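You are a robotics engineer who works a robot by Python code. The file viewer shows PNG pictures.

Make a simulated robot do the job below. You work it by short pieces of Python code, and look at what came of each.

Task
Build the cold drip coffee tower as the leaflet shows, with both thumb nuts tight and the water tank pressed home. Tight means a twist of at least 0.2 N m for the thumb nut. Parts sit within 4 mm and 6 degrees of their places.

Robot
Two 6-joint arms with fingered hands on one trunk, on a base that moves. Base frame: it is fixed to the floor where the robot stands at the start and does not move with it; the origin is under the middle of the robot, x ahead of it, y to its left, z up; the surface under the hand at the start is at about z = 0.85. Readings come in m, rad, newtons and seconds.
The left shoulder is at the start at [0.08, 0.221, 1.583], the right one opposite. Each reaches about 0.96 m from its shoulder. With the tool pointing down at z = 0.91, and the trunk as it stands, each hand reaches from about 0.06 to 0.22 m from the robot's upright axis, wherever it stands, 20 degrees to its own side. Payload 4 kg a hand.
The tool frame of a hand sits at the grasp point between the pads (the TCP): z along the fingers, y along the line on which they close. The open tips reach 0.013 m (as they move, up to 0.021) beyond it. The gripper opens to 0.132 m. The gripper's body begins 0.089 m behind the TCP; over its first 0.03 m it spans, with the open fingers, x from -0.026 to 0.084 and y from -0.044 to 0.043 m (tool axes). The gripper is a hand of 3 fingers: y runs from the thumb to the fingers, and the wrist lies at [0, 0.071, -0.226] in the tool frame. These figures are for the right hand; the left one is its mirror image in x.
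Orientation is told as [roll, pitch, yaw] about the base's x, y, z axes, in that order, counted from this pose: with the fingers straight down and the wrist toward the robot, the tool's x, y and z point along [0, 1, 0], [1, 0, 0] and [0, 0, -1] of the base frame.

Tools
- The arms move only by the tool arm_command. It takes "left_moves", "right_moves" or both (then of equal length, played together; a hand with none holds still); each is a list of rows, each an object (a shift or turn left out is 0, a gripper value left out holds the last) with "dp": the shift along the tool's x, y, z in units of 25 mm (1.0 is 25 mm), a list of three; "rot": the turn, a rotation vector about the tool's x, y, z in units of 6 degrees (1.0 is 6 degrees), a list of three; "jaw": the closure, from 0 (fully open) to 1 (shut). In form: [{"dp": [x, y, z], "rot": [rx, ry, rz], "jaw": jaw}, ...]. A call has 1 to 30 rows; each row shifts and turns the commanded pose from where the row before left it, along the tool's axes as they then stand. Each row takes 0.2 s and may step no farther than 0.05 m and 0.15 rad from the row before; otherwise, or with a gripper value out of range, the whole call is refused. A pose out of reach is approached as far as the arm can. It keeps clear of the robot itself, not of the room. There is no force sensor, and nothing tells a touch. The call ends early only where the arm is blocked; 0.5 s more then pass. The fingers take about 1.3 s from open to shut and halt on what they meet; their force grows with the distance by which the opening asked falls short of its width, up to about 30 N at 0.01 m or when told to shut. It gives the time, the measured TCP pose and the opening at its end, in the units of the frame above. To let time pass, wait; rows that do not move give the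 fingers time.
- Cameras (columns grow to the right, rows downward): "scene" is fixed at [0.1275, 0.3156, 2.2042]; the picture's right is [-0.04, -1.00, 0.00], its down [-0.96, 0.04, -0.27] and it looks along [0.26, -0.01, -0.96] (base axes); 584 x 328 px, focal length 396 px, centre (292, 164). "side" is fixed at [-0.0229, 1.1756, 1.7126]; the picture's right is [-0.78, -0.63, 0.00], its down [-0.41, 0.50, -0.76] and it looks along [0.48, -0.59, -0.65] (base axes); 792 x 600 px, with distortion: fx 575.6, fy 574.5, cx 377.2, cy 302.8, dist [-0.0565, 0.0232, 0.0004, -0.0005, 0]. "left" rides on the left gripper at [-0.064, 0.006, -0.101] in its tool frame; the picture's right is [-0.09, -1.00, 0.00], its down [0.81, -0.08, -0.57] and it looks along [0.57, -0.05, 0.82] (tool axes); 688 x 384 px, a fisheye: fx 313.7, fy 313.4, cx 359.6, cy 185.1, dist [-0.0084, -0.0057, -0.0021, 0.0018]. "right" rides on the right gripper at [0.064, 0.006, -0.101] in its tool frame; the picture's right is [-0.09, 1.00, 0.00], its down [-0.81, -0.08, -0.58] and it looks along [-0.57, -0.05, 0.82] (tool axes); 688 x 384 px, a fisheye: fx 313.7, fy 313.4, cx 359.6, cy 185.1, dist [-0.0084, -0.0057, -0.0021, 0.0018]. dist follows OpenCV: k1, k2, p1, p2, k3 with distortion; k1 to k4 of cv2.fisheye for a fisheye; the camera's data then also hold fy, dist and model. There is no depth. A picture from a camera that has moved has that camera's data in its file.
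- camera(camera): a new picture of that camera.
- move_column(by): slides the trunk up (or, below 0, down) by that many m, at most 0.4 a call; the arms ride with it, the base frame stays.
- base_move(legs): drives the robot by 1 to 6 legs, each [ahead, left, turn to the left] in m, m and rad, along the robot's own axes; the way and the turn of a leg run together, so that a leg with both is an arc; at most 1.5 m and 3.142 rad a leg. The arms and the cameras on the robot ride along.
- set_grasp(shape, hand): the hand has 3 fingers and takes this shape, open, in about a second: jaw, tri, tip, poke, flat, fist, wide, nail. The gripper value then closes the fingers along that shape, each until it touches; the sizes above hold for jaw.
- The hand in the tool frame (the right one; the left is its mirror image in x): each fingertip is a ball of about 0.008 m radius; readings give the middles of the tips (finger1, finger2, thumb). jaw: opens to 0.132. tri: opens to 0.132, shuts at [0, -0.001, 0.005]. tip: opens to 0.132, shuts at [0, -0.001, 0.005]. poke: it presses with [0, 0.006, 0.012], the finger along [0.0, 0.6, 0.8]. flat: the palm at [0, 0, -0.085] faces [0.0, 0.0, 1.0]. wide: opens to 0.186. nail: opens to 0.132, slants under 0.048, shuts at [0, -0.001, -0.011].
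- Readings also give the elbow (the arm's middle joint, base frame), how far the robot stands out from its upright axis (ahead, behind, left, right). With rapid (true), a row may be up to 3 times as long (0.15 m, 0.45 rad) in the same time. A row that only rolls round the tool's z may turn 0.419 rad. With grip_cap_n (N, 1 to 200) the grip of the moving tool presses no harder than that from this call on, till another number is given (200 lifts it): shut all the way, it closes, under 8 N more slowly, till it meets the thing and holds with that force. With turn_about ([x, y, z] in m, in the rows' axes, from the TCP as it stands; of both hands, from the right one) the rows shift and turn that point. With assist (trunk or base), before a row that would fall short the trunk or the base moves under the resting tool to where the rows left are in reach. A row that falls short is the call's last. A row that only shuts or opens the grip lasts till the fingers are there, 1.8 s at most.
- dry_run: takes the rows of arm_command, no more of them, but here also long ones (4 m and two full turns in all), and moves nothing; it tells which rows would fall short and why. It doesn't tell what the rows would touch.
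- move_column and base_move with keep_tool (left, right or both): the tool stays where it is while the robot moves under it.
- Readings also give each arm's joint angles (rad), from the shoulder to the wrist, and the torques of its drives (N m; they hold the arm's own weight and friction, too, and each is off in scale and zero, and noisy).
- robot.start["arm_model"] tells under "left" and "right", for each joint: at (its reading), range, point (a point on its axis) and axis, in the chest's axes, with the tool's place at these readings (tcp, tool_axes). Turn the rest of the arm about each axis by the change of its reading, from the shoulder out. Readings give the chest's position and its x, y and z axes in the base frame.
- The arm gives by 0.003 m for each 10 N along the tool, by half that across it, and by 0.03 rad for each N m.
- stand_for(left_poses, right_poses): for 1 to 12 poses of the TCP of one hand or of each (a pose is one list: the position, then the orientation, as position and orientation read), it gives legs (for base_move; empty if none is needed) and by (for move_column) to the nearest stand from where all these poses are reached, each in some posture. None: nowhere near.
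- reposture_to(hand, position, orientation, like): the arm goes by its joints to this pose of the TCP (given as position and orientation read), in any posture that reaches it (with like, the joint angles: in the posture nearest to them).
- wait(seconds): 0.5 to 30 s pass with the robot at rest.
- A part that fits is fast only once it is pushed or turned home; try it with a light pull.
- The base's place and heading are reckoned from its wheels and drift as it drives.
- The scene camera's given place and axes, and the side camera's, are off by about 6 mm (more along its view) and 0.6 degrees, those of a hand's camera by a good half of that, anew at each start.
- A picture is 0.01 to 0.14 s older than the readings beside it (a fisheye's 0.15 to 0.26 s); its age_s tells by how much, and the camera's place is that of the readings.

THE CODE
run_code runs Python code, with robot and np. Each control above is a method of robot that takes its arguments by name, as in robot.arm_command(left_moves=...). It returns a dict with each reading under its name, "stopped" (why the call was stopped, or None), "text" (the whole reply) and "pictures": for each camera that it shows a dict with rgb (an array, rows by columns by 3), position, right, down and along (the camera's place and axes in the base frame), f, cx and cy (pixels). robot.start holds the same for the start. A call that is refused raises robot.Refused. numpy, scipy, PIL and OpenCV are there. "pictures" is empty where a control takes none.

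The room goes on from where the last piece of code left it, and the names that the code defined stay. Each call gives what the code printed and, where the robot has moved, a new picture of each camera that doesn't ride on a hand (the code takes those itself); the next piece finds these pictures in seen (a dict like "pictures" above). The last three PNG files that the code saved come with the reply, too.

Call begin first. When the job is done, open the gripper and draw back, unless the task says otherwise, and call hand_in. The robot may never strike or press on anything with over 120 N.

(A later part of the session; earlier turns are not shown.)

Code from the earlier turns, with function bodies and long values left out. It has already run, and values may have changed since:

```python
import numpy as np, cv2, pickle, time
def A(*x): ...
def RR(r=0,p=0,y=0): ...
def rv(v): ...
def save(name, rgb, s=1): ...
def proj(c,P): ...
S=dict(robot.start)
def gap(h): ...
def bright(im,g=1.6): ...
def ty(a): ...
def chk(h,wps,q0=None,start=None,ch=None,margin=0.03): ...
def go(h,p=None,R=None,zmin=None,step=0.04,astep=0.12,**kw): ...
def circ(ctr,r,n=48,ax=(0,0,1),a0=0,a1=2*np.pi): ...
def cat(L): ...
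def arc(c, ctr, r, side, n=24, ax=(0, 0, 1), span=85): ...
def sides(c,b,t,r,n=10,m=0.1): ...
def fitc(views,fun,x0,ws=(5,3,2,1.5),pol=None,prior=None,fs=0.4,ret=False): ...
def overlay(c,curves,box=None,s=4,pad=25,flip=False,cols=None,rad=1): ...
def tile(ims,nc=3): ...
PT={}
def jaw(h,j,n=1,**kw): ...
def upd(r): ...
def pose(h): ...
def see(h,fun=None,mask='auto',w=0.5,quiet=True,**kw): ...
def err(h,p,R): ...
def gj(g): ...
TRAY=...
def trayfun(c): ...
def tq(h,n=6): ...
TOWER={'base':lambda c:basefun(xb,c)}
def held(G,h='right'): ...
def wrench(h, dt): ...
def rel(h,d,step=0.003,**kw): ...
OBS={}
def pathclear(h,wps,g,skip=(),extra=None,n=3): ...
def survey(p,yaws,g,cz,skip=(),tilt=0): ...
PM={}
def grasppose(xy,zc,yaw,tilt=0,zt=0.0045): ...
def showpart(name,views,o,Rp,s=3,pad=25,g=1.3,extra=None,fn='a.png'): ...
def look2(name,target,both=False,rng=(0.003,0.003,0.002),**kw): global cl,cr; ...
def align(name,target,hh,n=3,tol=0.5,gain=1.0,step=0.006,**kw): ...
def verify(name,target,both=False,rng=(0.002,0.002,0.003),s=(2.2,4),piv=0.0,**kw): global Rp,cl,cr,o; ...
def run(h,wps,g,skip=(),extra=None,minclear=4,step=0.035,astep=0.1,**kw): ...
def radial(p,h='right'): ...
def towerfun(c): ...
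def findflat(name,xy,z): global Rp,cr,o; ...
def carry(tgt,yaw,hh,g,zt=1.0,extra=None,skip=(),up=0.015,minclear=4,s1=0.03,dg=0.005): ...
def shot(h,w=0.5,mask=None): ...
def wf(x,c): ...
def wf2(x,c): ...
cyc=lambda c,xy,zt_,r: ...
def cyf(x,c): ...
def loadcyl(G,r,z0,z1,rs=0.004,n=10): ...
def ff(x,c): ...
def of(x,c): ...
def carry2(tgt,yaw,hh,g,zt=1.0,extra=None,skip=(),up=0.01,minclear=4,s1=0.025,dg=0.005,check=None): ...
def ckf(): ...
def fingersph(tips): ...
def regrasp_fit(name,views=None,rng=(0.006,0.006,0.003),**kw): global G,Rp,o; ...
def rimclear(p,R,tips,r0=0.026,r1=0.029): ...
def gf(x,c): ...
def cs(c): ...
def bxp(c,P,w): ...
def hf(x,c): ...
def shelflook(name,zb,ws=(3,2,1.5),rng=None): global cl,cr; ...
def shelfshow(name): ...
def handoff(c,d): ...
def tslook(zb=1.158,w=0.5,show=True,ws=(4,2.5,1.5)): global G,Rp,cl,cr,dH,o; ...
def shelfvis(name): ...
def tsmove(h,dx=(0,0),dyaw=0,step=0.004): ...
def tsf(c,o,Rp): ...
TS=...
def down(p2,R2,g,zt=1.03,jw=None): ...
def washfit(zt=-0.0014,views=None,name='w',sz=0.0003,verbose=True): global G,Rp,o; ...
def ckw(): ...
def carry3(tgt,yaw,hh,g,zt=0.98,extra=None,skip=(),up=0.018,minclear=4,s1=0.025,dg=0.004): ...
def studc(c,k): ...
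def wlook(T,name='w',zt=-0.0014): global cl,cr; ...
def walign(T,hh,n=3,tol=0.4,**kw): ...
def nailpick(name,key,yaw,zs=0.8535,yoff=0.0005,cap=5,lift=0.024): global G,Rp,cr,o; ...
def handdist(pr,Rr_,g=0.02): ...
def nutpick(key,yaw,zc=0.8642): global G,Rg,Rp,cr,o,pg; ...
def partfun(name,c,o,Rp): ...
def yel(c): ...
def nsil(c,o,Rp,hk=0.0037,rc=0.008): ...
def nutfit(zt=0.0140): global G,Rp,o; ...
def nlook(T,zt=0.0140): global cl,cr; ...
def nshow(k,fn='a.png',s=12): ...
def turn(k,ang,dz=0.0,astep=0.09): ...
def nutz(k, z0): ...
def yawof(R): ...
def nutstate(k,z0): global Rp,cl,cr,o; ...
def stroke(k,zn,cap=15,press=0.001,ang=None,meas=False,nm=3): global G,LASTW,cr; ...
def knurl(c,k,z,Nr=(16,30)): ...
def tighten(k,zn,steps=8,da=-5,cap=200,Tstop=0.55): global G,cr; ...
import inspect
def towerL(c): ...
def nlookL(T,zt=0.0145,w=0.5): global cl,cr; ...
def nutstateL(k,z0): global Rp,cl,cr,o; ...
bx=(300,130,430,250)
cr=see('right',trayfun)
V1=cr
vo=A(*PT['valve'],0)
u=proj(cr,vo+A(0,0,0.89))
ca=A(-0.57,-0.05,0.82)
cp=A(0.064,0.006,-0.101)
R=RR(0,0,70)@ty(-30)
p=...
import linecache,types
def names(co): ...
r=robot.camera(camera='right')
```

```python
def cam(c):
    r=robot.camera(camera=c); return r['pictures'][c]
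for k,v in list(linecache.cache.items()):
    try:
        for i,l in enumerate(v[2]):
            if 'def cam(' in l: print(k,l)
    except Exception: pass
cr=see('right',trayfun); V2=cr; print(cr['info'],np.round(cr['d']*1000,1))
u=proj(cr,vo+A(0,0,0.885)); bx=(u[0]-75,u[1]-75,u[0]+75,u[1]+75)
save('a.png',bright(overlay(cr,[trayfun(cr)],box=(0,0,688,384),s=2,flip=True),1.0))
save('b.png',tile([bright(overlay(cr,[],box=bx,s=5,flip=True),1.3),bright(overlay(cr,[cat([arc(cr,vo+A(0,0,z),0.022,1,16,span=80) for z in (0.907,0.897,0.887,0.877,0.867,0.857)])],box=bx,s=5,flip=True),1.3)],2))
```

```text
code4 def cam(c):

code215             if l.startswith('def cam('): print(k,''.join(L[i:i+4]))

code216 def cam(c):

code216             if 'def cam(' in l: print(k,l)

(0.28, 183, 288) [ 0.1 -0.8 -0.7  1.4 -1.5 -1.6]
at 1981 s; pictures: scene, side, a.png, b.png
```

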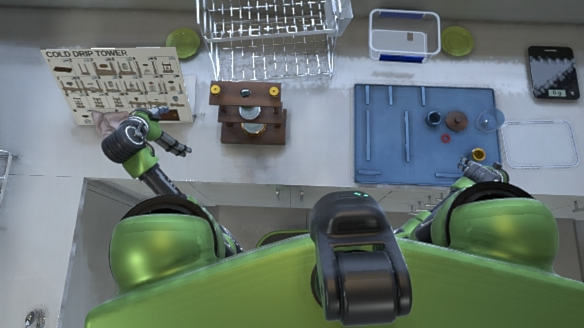

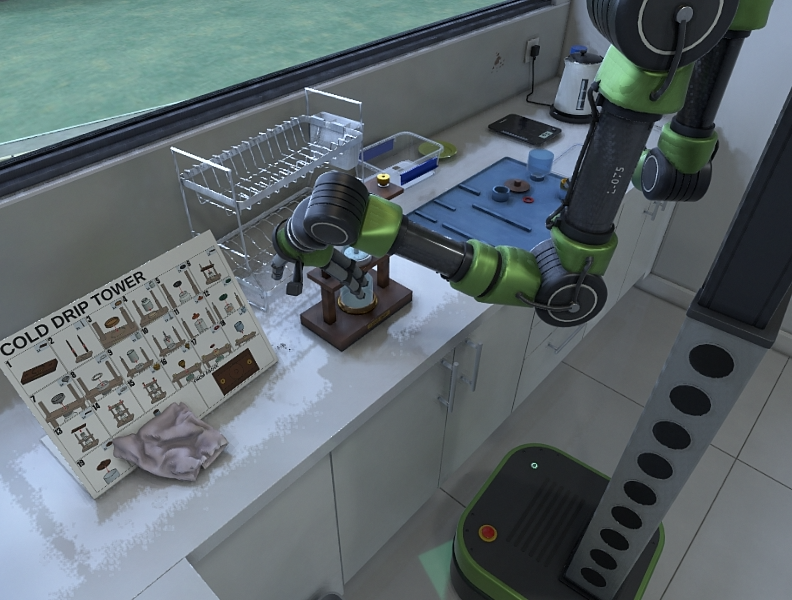

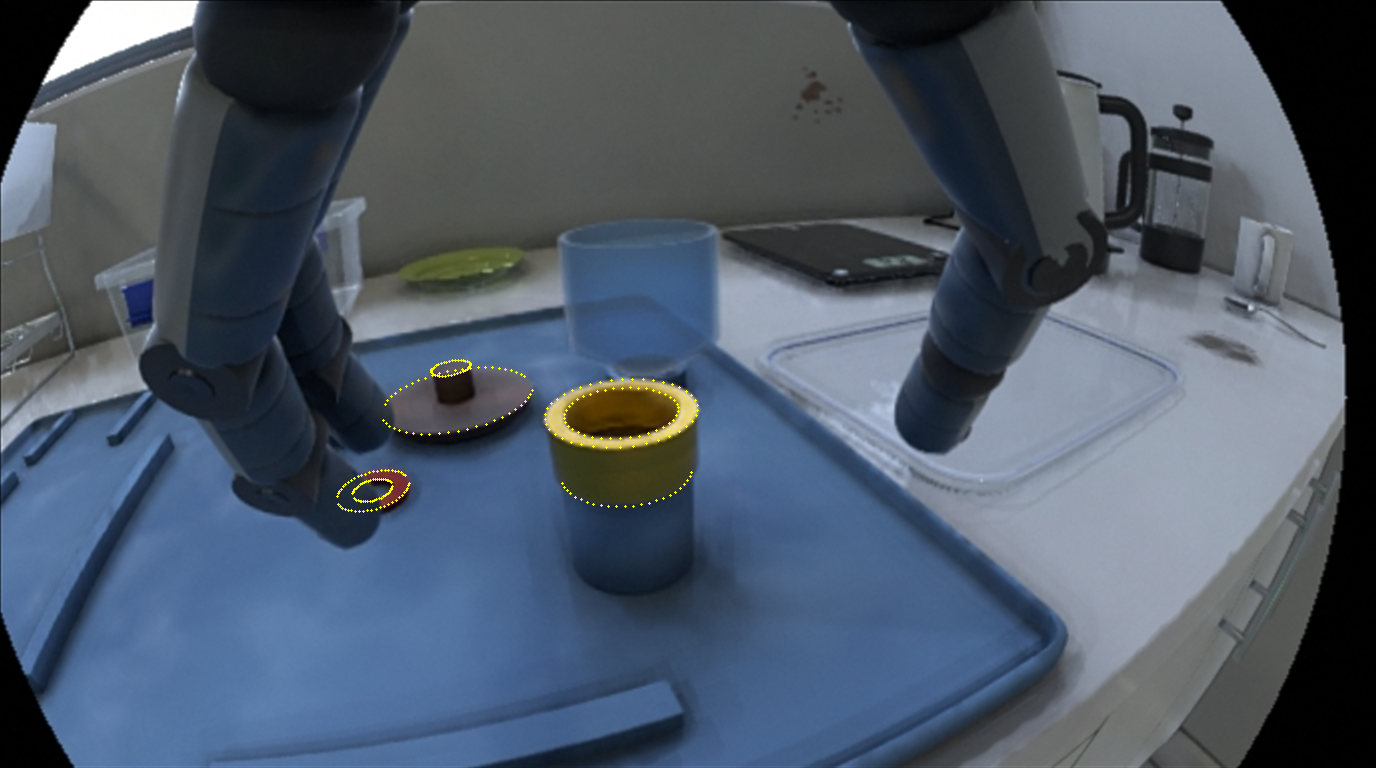

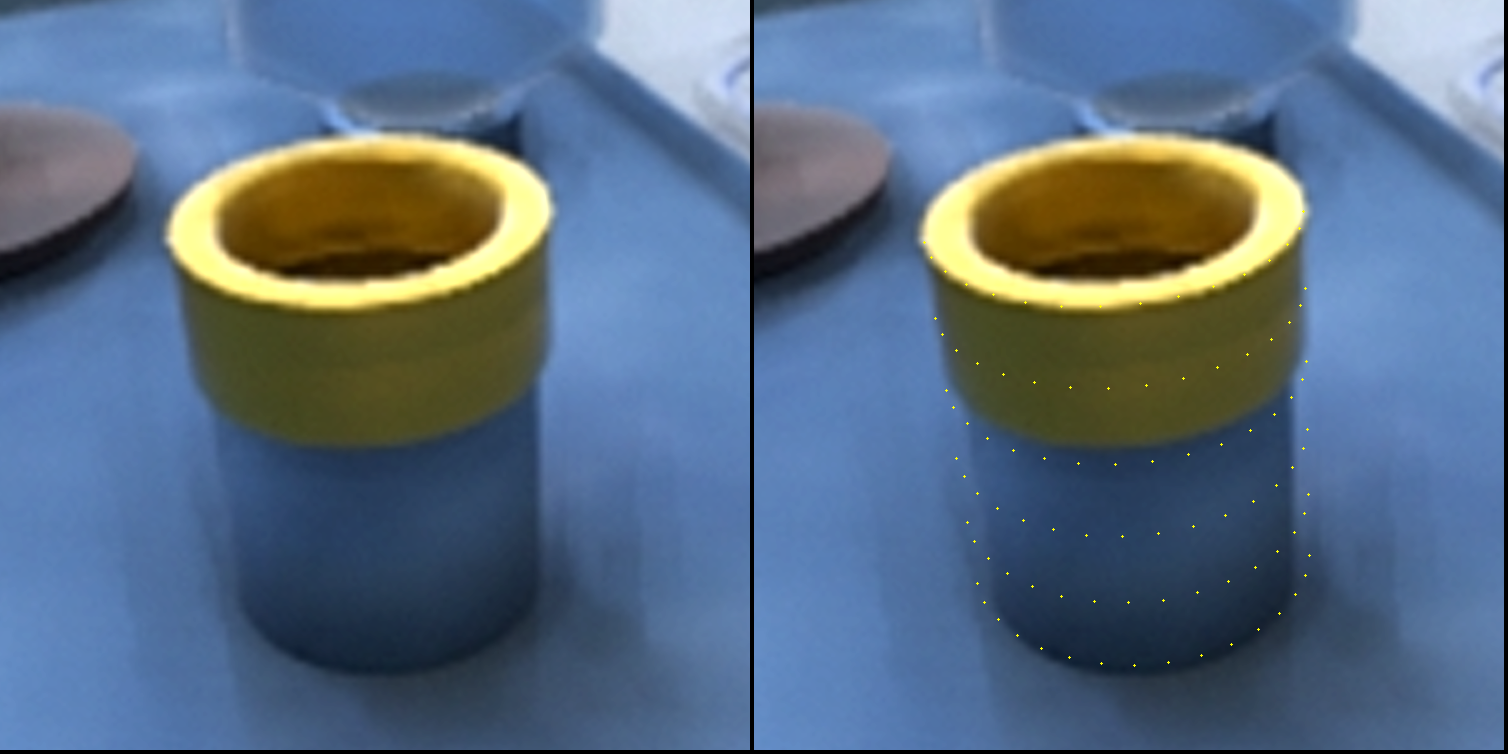

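```python
def f(x,c):
    oo=A(x[0],x[1],0)
    L=[circ(oo+A(0,0,x[2]),x[3],48),circ(oo+A(0,0,x[2]),x[4],48)]
    if c is V2: L.append(arc(c,oo+A(0,0,x[5]),x[3],1,20,span=65))
    return cat(L)
x,info=fitc([V1,V2],f,[*PT['valve'],0.907,0.022,0.0165,0.889]); print(np.round(x,4),info)
VH=x[2]-x[5]; ZV=x[5]; PT['valve']=x[:2].copy()
PM['valve']=[('full',x[3],VH),('full',x[4],VH),('near',x[3],0.0)]
pg,Rg=grasppose(PT['valve'],0.9005,70); pg=pg-Rg@A(0,0.001,0)
p,R=pose('right')
run('right',[(p+A(0,0,0.03),R),(pg+A(0,0,0.04),Rg,gj(0.066)),(pg+A(0,0,0.025),Rg)],0.11)
cr=see('right',trayfun); print(cr['info'],err('right',pg+A(0,0,0.025),Rg),gap('right'))
go('right',pg,Rg,step=0.006); cr=see('right',trayfun); print(cr['info'],err('right',pg,Rg))
o=A(*PT['valve'],ZV); Rp=np.eye(3); p,R=pose('right'); G=(R.T@(o-p),R.T); print(G[0]); showpart('valve',[cr],o,Rp,s=3.5,pad=70)
```

```text
[ 0.4778 -0.3308  0.9071  0.0221  0.0165  0.8896] (0.19, 200, 212)
plan True [ 0.73  0.26  0.    1.21 -0.68 -1.25 -1.81] [(36.7, 'valve', 'finger'), (68.3, 'red', 'finger'), (85.1, 'lid', 'finger')]
(0.2, 147, 288) (array([-0.6042,  1.2546,  0.8389]), array([ 0.4501, -0.0445, -0.176 ])) 0.0657
(0.2, 131, 288) (array([ 0.0706,  0.0073, -0.4969]), array([-0.1696, -0.1408,  0.3871]))
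[-0.0001  0.001   0.0159]
at 1985 s; pictures: scene, side, a.png
```

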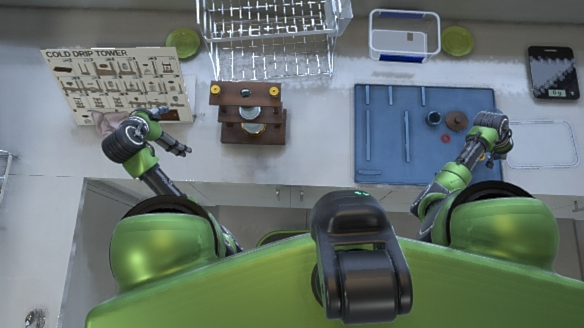

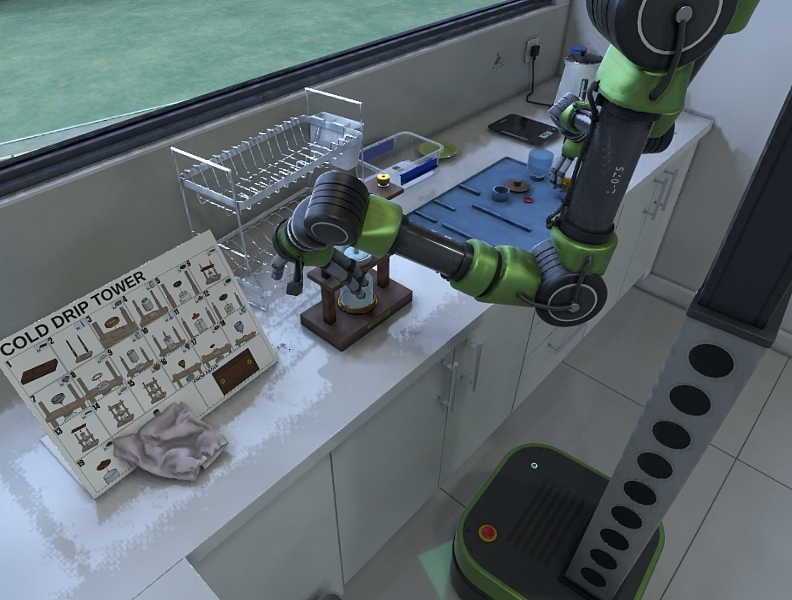

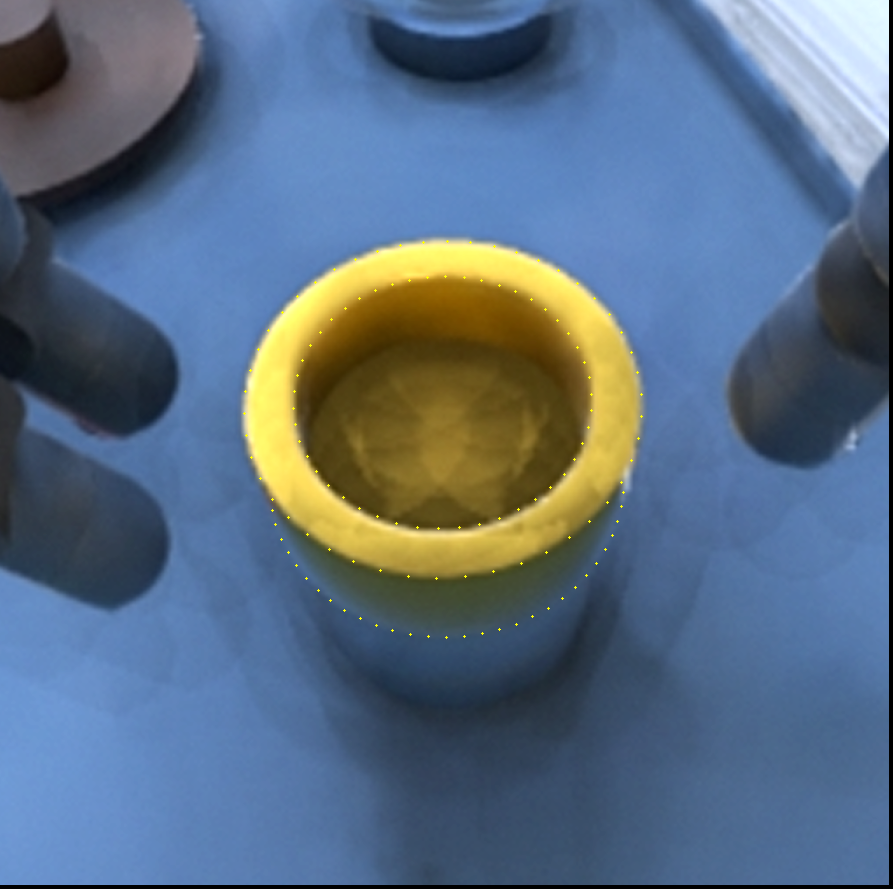

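```python
x,info=fitc([cr],lambda x,c: arc(c,A(*PT['valve'],x[0]),0.0165,-1,20,span=55),[0.894],ws=(5,3,2)); print('floor',x,info, 0.9071-x[0])
jaw('right',1.0,grip_cap_n=15); upd(robot.wait(seconds=0.5)); print(gap('right'),S['right_fingertips'])
TRAY.pop('valve',None); OBS.pop('valve',None); OBS['holderV']=(*PT['valve'],0.021,0.85,0.890)
T0=tq('right',2); rel('right',A(0,0,0.008),0.004); print(np.round(wrench('right',tq('right',2)-T0),1),gap('right'))
rel('right',A(0,0,0.042),0.008); cr=see('right',trayfun,w=0.2); print(cr['info'],gap('right'))
regrasp_fit('valve',rng=(0.003,0.003,0.002),sp=(0.003,0.003,0.001)); print(G[0]); showpart('valve',[cr],o,Rp,s=3.5,pad=70)
```

```text
floor [0.8947] (0.1, 20, 20) 0.012423517249930405
0.0365 [[0.0115, 0.0258, 0.0047], [-0.0118, 0.0254, 0.004], [-0.0006, -0.0262, 0.0022]]
[-1.3  1.2  2.5 -0.2 -0.4  0.1] 0.0367
Traceback (most recent call last):
  File "code218", line 5, in <module>
    rel('right',A(0,0,0.042),0.008); cr=see('right',trayfun,w=0.2); print(cr['info'],gap('right'))
                                        ~~~^^^^^^^^^^^^^^^^^^^^^^^
  File "code106", line 2, in shot
    if w: upd(robot.wait(seconds=w))
              ~~~~~~~~~~^^^^^^^^^^^
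Refused: 0.2 is not a number from 0.5 to 30
at 1992 s; pictures: scene, side
```

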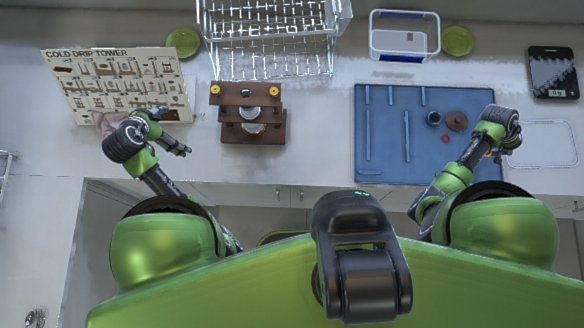

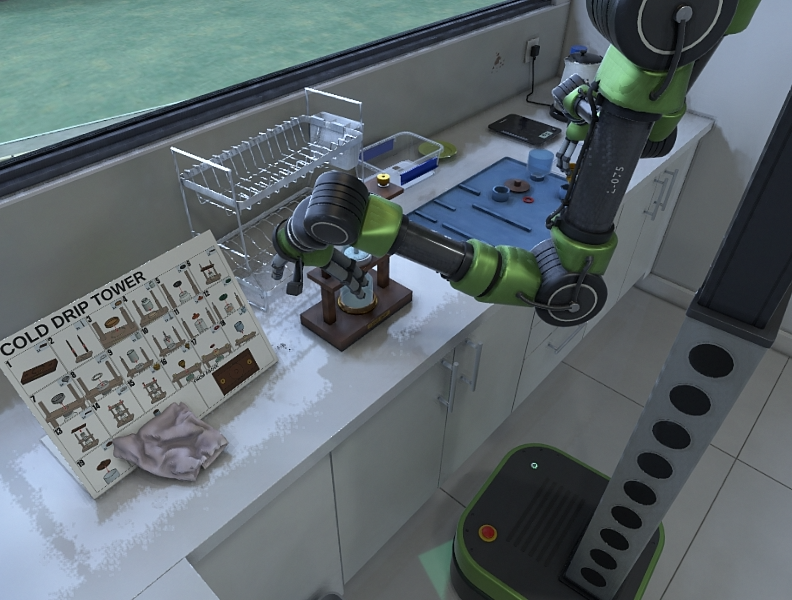

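```python
cr=see('right',trayfun); print(cr['info'],gap('right'),S['right_fingertips'])
regrasp_fit('valve',rng=(0.003,0.003,0.002),sp=(0.003,0.003,0.001)); print(G[0]); showpart('valve',[cr],o,Rp,s=3.5,pad=70)
```

```text
(0.13, 38, 184) 0.0367 [[0.0115, 0.0258, 0.0047], [-0.0118, 0.0254, 0.004], [-0.0006, -0.0262, 0.0022]]
valve in-hand change [-0.42  0.28 -0.16] tilt [-0.7   1.01] (0.33, 82, 126)
[-0.0005  0.0013  0.0158]
at 1993 s; pictures: scene, side, a.png
```

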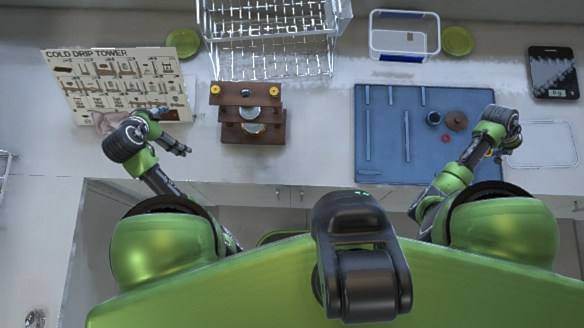

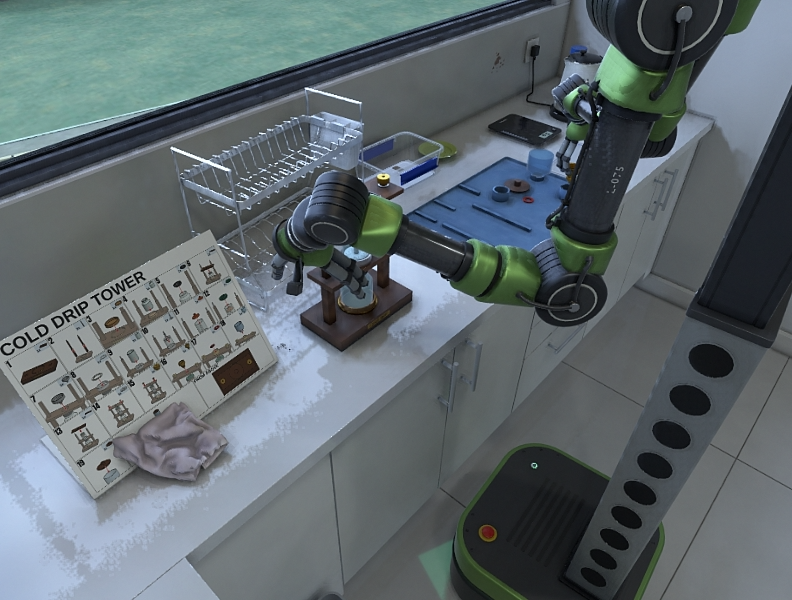

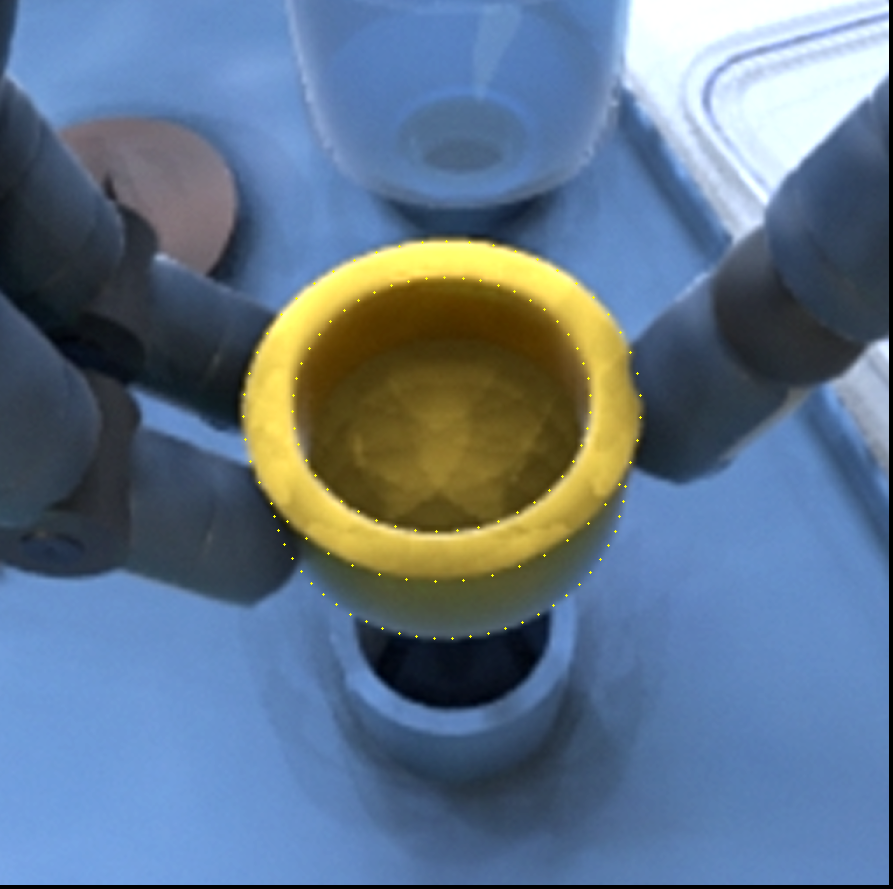

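```python
TV=A(TS[0],TS[1],1.140)
ex=loadcyl(G,0.022,0,0.0175)+loadcyl(G,0.016,-0.036,0)
carry3(TV,172,0.047,0.04,zt=1.02,extra=ex,up=0.03)
cr=see('right',towerfun); cl=see('left',towerfun,w=0)
regrasp_fit('valve',rng=(0.003,0.003,0.002),sp=(0.003,0.003,0.001)); print((o-TV)*1000,cr['info'],cl['info'],gap('right'))
u=proj(cl,TV+A(0,0,0.03)); bx=(u[0]-50,u[1]-55,u[0]+50,u[1]+55)
save('a.png',tile([bright(overlay(cr,[partfun('valve',cr,o,Rp),towerfun(cr)],box=(250,40,470,260),s=3.4,flip=True),1.1),bright(overlay(cl,[partfun('valve',cl,o,Rp),circ(TV,0.016,24)],box=bx,s=7,flip=True),1.2)],2))
```

```text
plan True [-0.77  0.65  0.    1.4  -0.53 -1.6  -2.37] [(11.0, 'tsT', 'load'), (25.9, 'holderV', 'load'), (27.5, 'nutR', 'load')]
valve in-hand change [ 0.21 -0.45 -0.2 ] tilt [0.34 0.19] (0.35, 64, 126)
[ 0.4694  0.0805 49.9228] (0.22, 55, 128) (0.34, 452, 660) 0.0357
at 2006 s; pictures: scene, side, a.png
```

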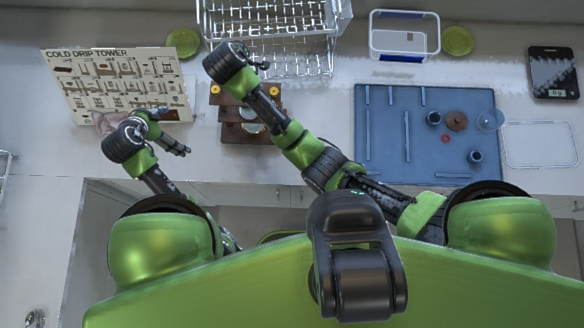

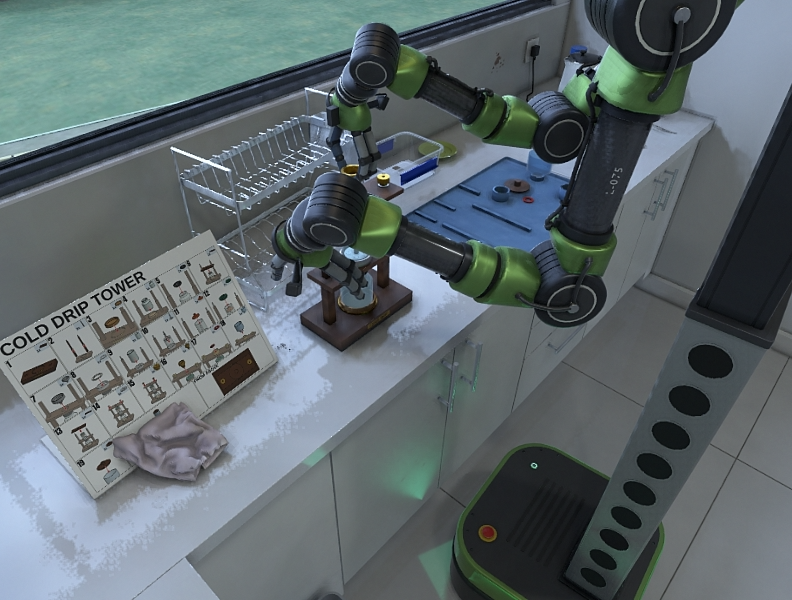

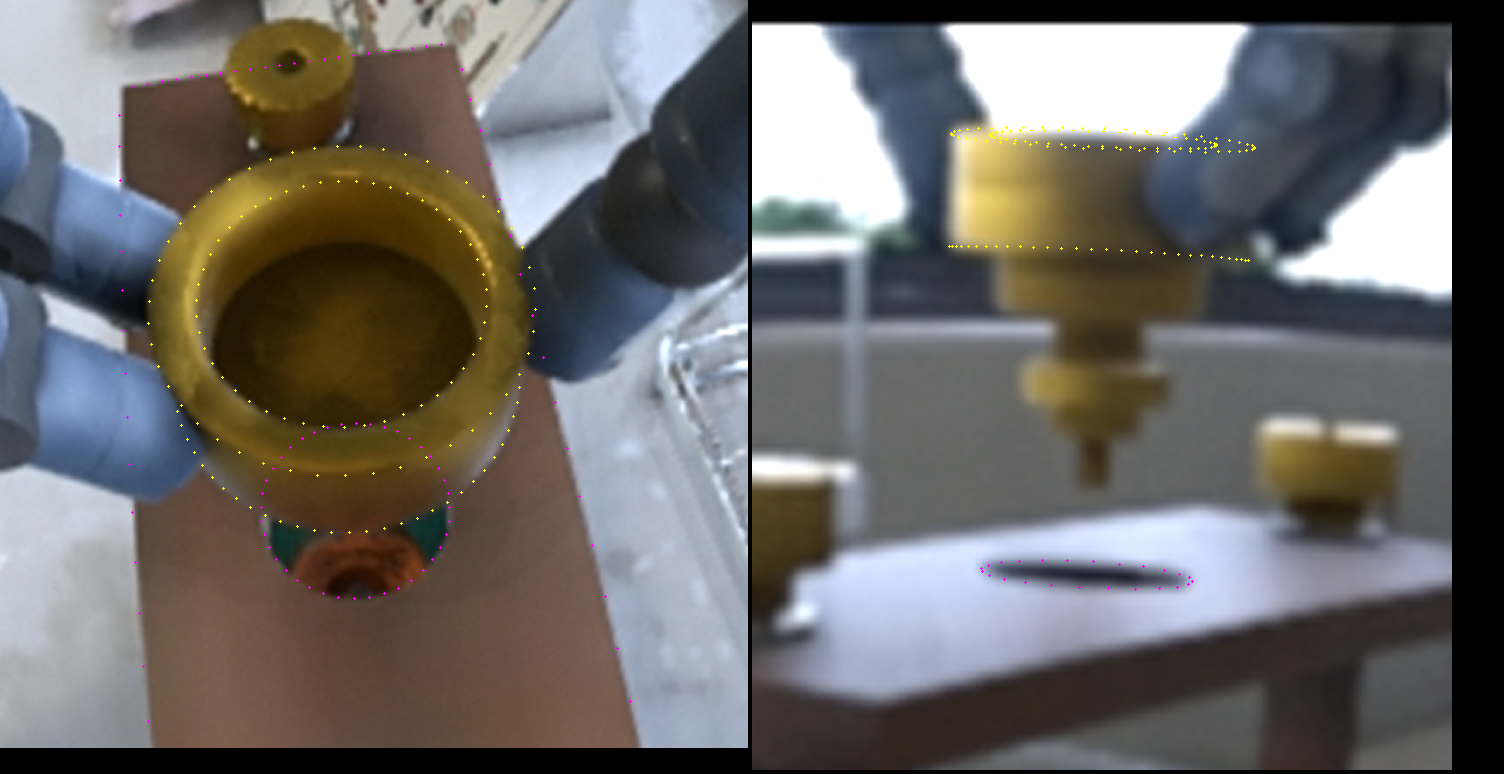

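```python
def vshow(name,T,zc=0.02,w=50,s=7,fn='a.png',ex=[]):
    u=proj(cl,T+A(0,0,zc)); bx=(u[0]-w,u[1]-w*1.1,u[0]+w,u[1]+w*1.1)
    save(fn,tile([bright(overlay(cr,[partfun(name,cr,o,Rp),towerfun(cr)],box=(250,40,470,260),s=3.4,flip=True),1.1),bright(overlay(cl,[partfun(name,cl,o,Rp)]+ex,box=bx,s=s,flip=True),1.2)],2))
e=align('valve',TV,0.014,n=2,tol=0.6,sp=(0.003,0.003,0.001))
vshow('valve',TV,zc=0.0,ex=[circ(TV,0.016,24)])
```

```text
valve in-hand change [ 0.27 -0.36  0.15] tilt [1.77 1.94] (0.42, 66, 126)
  offset [ 0.17 -0.03 13.83] loc (0.29, 34, 128) (0.32, 453, 660) gap 0.0358
at 2008 s; pictures: scene, side, a.png
```

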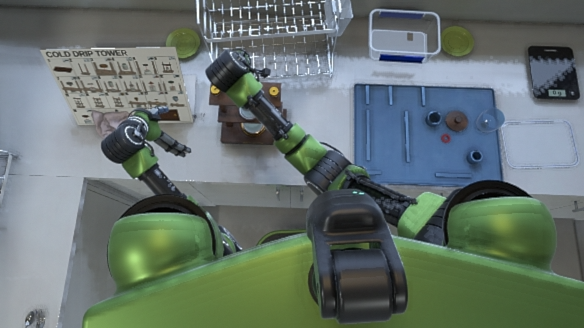

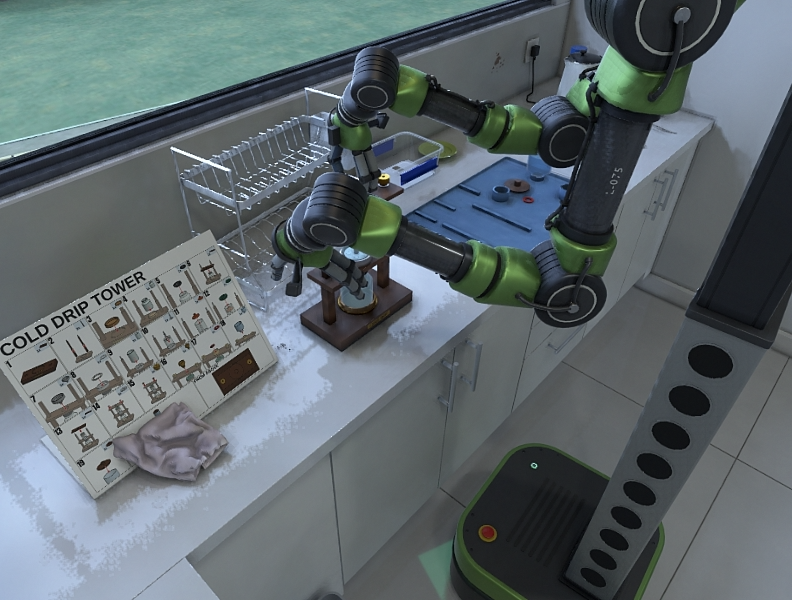

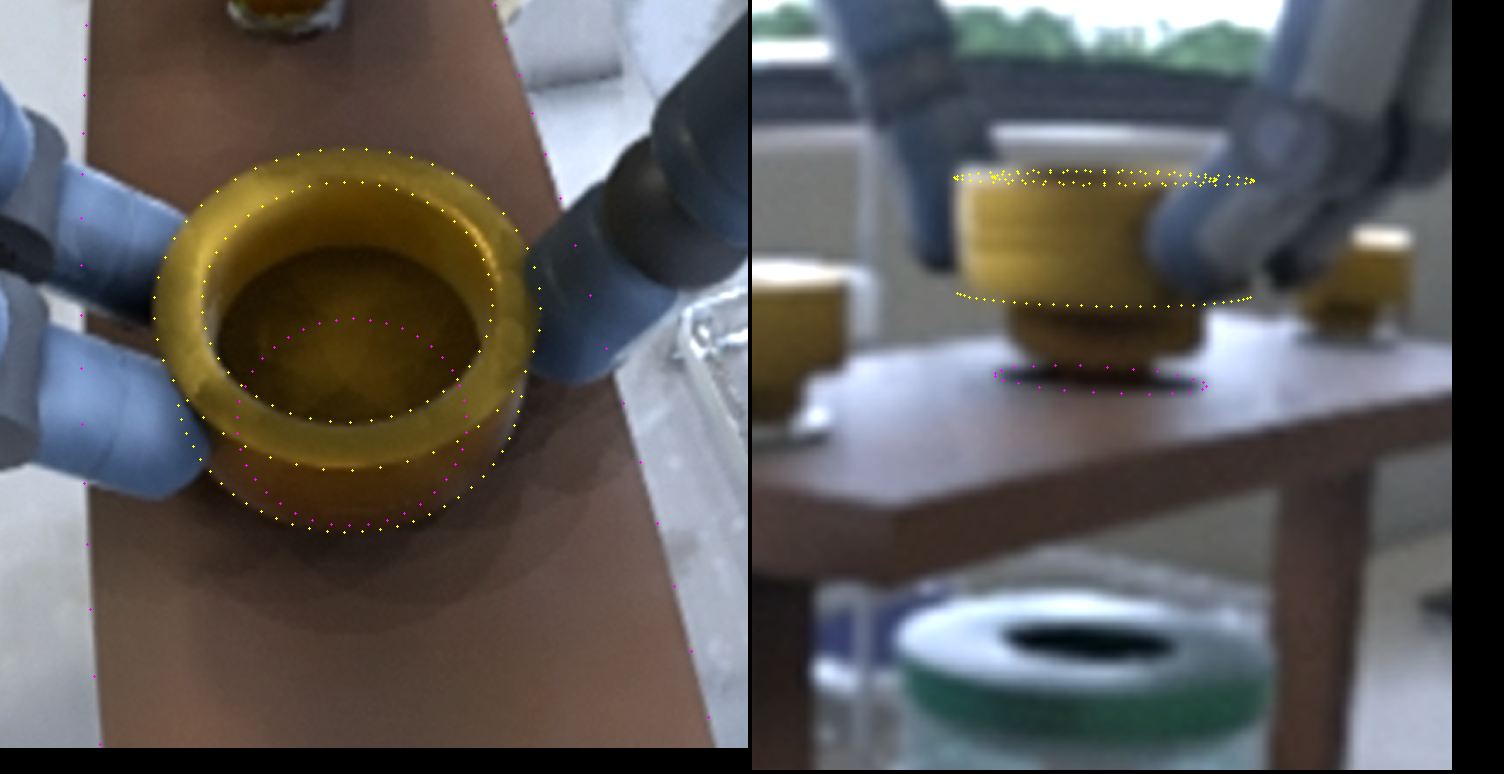

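```python
T0=tq('right',3)
for i in range(9):
    rel('right',A(0,0,-0.002 if i<6 else -0.0012),0.002); w=wrench('right',tq('right',2)-T0); e=(held(G)[0]-TV)*1000
    print(np.round(e,1),np.round(w[:3],1),gap('right'))
    if w[2]<-3 or np.hypot(w[0],w[1])>4.5: break
e=look2('valve',TV,sp=(0.003,0.003,0.001),sa=0.02); vshow('valve',TV,zc=0.0,ex=[circ(TV,0.016,24)])
```

```text
[-0.5  0.3 10.1] [-1.2 -0.5  0.7] 0.0358
[-0.7  0.   8.5] [0.6 0.9 0.6] 0.0358
[0.4 1.  7.1] [ 1.2 -0.4 -0.9] 0.0344
[-0.4  0.1  5.7] [-0.9 -0.8  0.1] 0.0345
[-2.1  0.8  3.7] [ 0.9  1.  -0.7] 0.0345
[0.5 0.2 1.5] [0.9 1.2 0.1] 0.0345
[ 1.1 -0.1  0.2] [ 1.1  1.  -0.1] 0.0333
[-1.4 -1.1 -1.4] [ 0.8 -0.1 -2.3] 0.0333
[-1.3 -0.9 -1.7] [-1.1  0.6 -2.7] 0.0333
valve in-hand change [-0.32  0.5  -0.24] tilt [-0.9  -0.06] (0.35, 64, 126)
  offset [-0.29 -1.16  0.66] loc (0.21, 47, 128) (0.31, 411, 660) gap 0.0333
at 2025 s; pictures: scene, side, a.png
```

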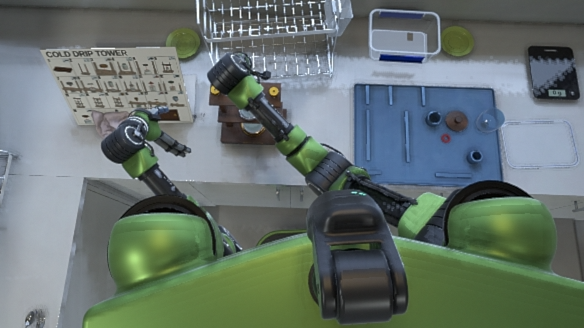

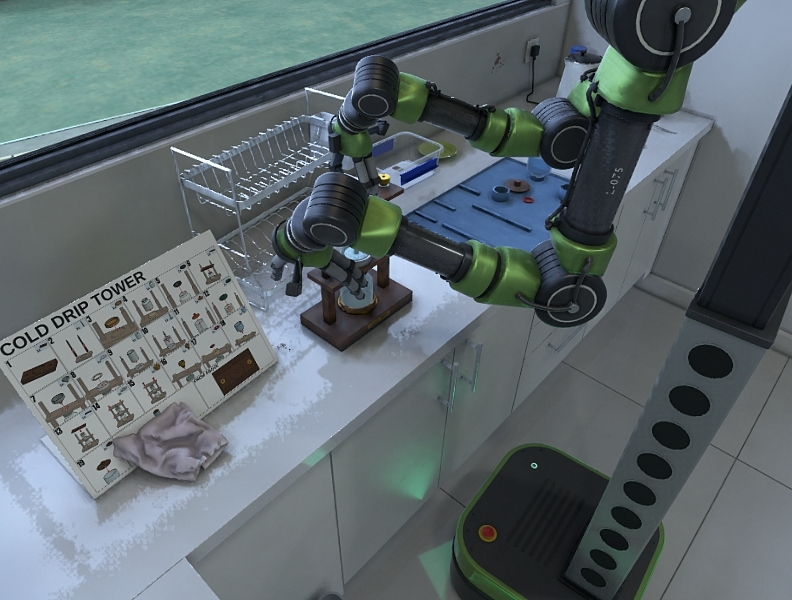

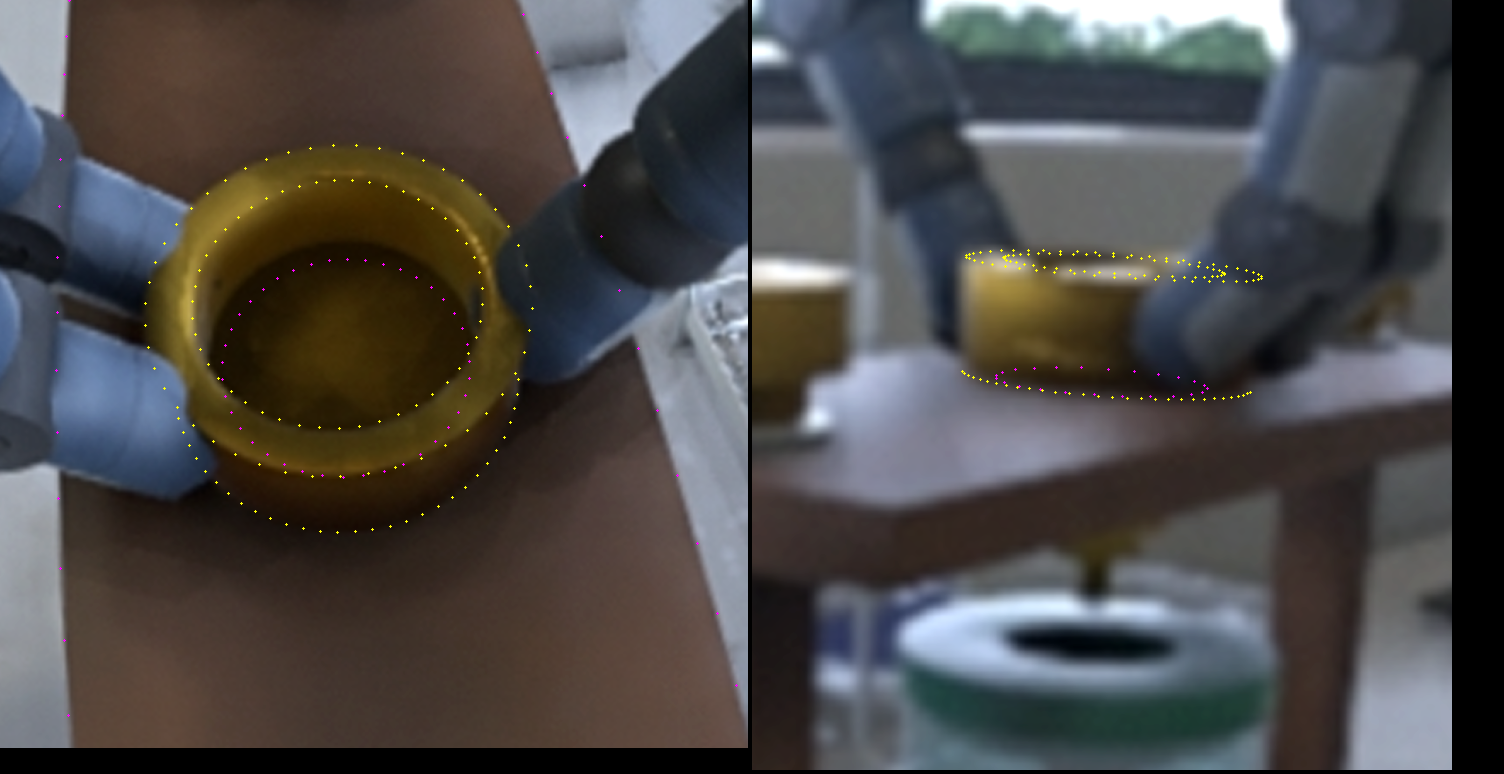

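```python
jaw('right',gj(0.062)); rel('right',A(0,0,0.03),0.006)
_ts0=TOWER['ts']
def _ts(c):
    P,T=_ts0(c); k=np.hypot(P[:,0]-TS[0],P[:,1]-TS[1])>0.02; return P[k],T[k]
TOWER['ts']=_ts
verify('valve',TV,both=True,s=(3,6),sp=(0.003,0.003,0.002))
VALVE=o.copy(); print(VALVE,cr['info'],cl['info'])
OBS['valveT']=(VALVE[0],VALVE[1],0.022,1.14,1.158)
```

```text
valve rests at [-0.61  1.68 -1.39] z 1.1386 tilt [ 1.61 -4.67] (0.49, 134, 252)
[0.6288 0.4417 1.1386] (0.29, 43, 88) (0.33, 405, 620)
at 2029 s; pictures: scene, side, a.png
```

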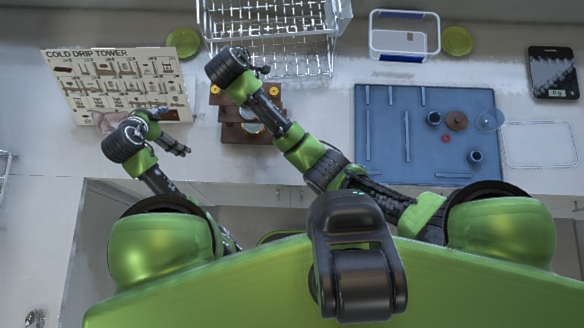

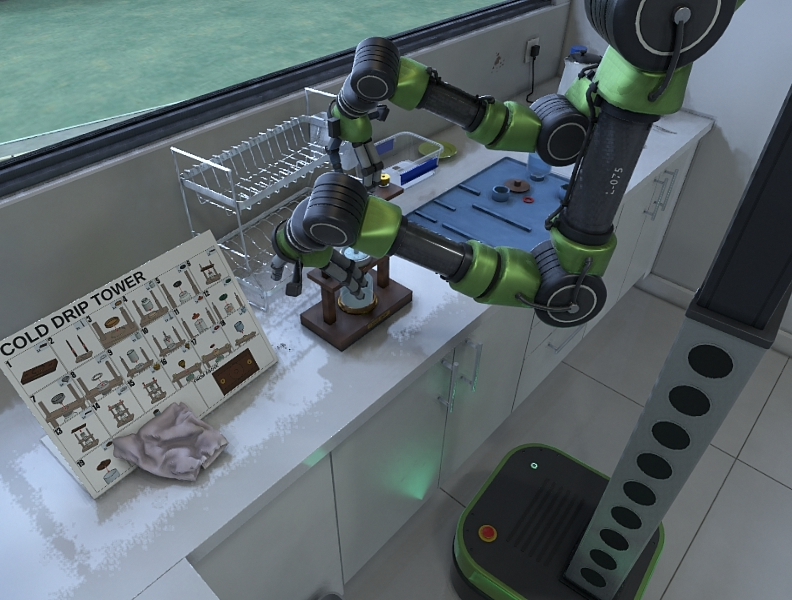

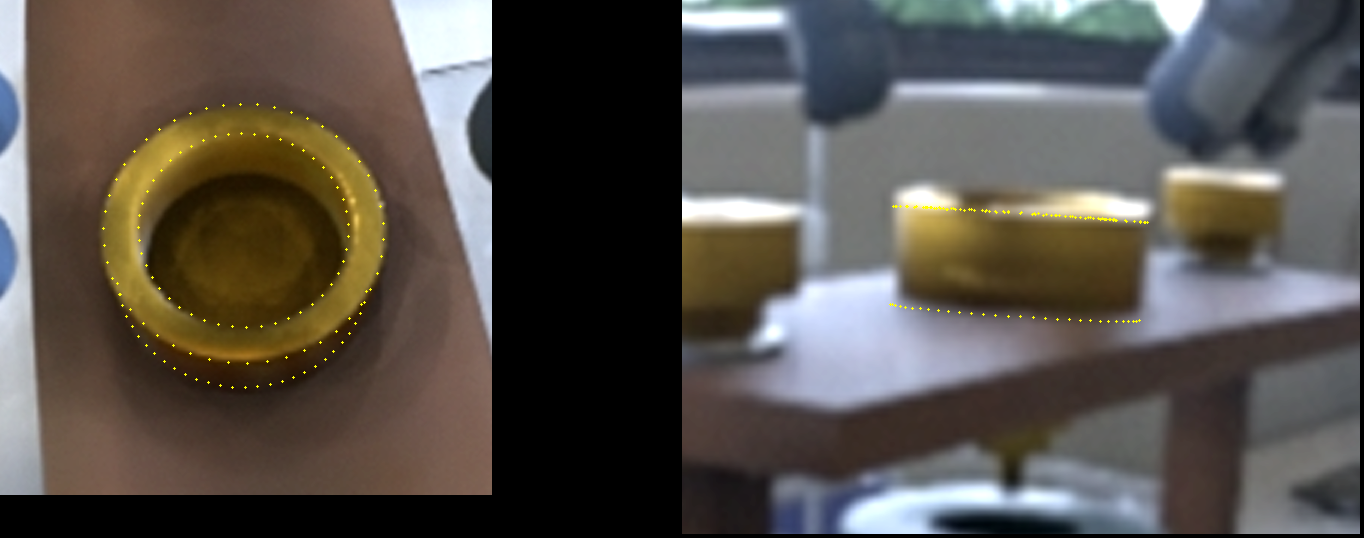

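```python
def vsil(c,oo,ax=A(0,0,1)):
    if c['h']=='right': return cat([circ(oo+ax*VH,0.0221,48,ax),circ(oo+ax*VH,0.0165,48,ax),arc(c,oo+ax*(VH-0.0124),0.0165,-1,16,ax,span=50)])
    return cat([sides(c,oo,oo+ax*VH,0.0221,8,0.15),arc(c,oo,0.0221,1,16,ax,span=70),arc(c,oo+ax*VH,0.0221,-1,16,ax,span=70)])
x,info=fitc([cr,cl],lambda x,c: vsil(c,x[:3],rv(A(x[3],x[4],0))[:,2]),[*TV,0,0],ws=(2.5,1.5,1.2),prior=[0.002,0.002,0.002,0.03,0.03]); print((x[:3]-TV)*1000,np.degrees(x[3:]),info)
x2,info=fitc([cr,cl],lambda x,c: vsil(c,x[:3]),[*TV],ws=(2.5,1.5,1.2),prior=[0.002,0.002,0.002]); print((x2[:3]-TV)*1000,info)
VALVE=x2[:3].copy(); OBS['valveT']=(VALVE[0],VALVE[1],0.022,1.14,1.158)
u=proj(cl,TV); save('a.png',tile([bright(overlay(cr,[vsil(cr,VALVE)],s=4.5,pad=25,flip=True),1.2),bright(overlay(cl,[vsil(cl,VALVE)],box=(u[0]-40,u[1]-40,u[0]+40,u[1]+40),s=8,flip=True),1.2)],2))
```

```text
[-0.3301 -0.9659  1.0126] [-0.6424 -0.0382] (0.29, 136, 160)
[-0.3235 -0.7275  0.7844] (0.33, 131, 160)
at 2029 s; pictures: a.png
```

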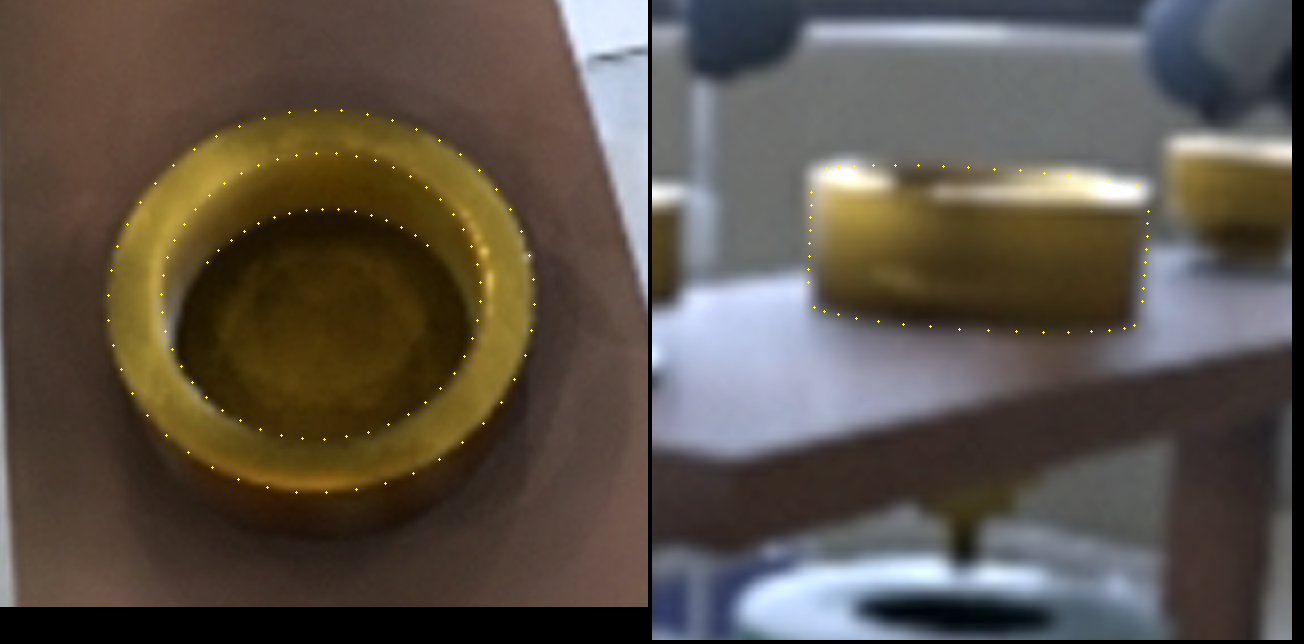

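```python
TOWER['valve']=lambda c: vsil(c,VALVE)
print(radial(A(*PT['red'],0.86)))
for cz in (1.58,1.53): survey(A(*PT['red'],0.852),(50,70,90,110),0.05,cz,skip=('red',))
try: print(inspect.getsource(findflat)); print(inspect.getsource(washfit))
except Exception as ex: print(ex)
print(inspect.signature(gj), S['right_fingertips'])
```

```text
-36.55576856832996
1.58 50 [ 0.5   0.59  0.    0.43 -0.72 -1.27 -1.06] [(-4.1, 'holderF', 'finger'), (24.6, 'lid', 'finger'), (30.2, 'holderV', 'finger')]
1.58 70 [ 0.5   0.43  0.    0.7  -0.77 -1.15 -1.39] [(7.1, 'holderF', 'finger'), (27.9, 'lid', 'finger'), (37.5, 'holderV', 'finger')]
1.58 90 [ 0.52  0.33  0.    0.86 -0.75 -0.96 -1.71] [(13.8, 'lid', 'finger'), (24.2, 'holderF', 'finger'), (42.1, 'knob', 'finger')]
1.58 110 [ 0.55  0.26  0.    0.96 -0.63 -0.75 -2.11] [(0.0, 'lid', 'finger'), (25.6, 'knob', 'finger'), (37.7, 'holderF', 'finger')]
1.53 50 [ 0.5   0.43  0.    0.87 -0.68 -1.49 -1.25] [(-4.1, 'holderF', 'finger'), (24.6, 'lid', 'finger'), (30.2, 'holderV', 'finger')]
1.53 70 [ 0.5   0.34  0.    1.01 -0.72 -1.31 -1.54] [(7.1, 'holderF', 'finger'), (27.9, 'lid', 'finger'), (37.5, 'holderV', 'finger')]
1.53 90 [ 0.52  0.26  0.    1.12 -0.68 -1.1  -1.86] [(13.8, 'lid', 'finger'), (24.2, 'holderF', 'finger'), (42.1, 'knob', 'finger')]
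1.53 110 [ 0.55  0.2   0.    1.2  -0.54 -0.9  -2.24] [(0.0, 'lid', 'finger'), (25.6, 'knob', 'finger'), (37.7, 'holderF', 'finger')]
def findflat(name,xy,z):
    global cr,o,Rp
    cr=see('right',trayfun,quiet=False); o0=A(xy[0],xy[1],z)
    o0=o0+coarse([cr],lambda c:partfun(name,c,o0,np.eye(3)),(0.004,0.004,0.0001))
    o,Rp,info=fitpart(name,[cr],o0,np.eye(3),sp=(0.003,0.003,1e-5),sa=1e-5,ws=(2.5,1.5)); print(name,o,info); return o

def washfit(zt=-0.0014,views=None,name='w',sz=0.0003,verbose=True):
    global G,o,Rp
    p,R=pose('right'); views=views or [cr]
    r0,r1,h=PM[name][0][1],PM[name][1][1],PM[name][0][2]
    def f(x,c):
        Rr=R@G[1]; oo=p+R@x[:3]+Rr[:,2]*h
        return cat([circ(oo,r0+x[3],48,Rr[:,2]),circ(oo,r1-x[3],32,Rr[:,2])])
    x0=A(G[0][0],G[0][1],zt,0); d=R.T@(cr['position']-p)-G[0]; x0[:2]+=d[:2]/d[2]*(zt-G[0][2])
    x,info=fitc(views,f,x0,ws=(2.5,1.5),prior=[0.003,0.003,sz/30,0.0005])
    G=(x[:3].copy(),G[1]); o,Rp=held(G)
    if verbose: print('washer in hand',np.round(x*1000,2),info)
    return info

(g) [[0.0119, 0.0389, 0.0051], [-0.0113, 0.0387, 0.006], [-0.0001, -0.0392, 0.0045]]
at 2029 s; pictures: none, as the robot has not moved
```

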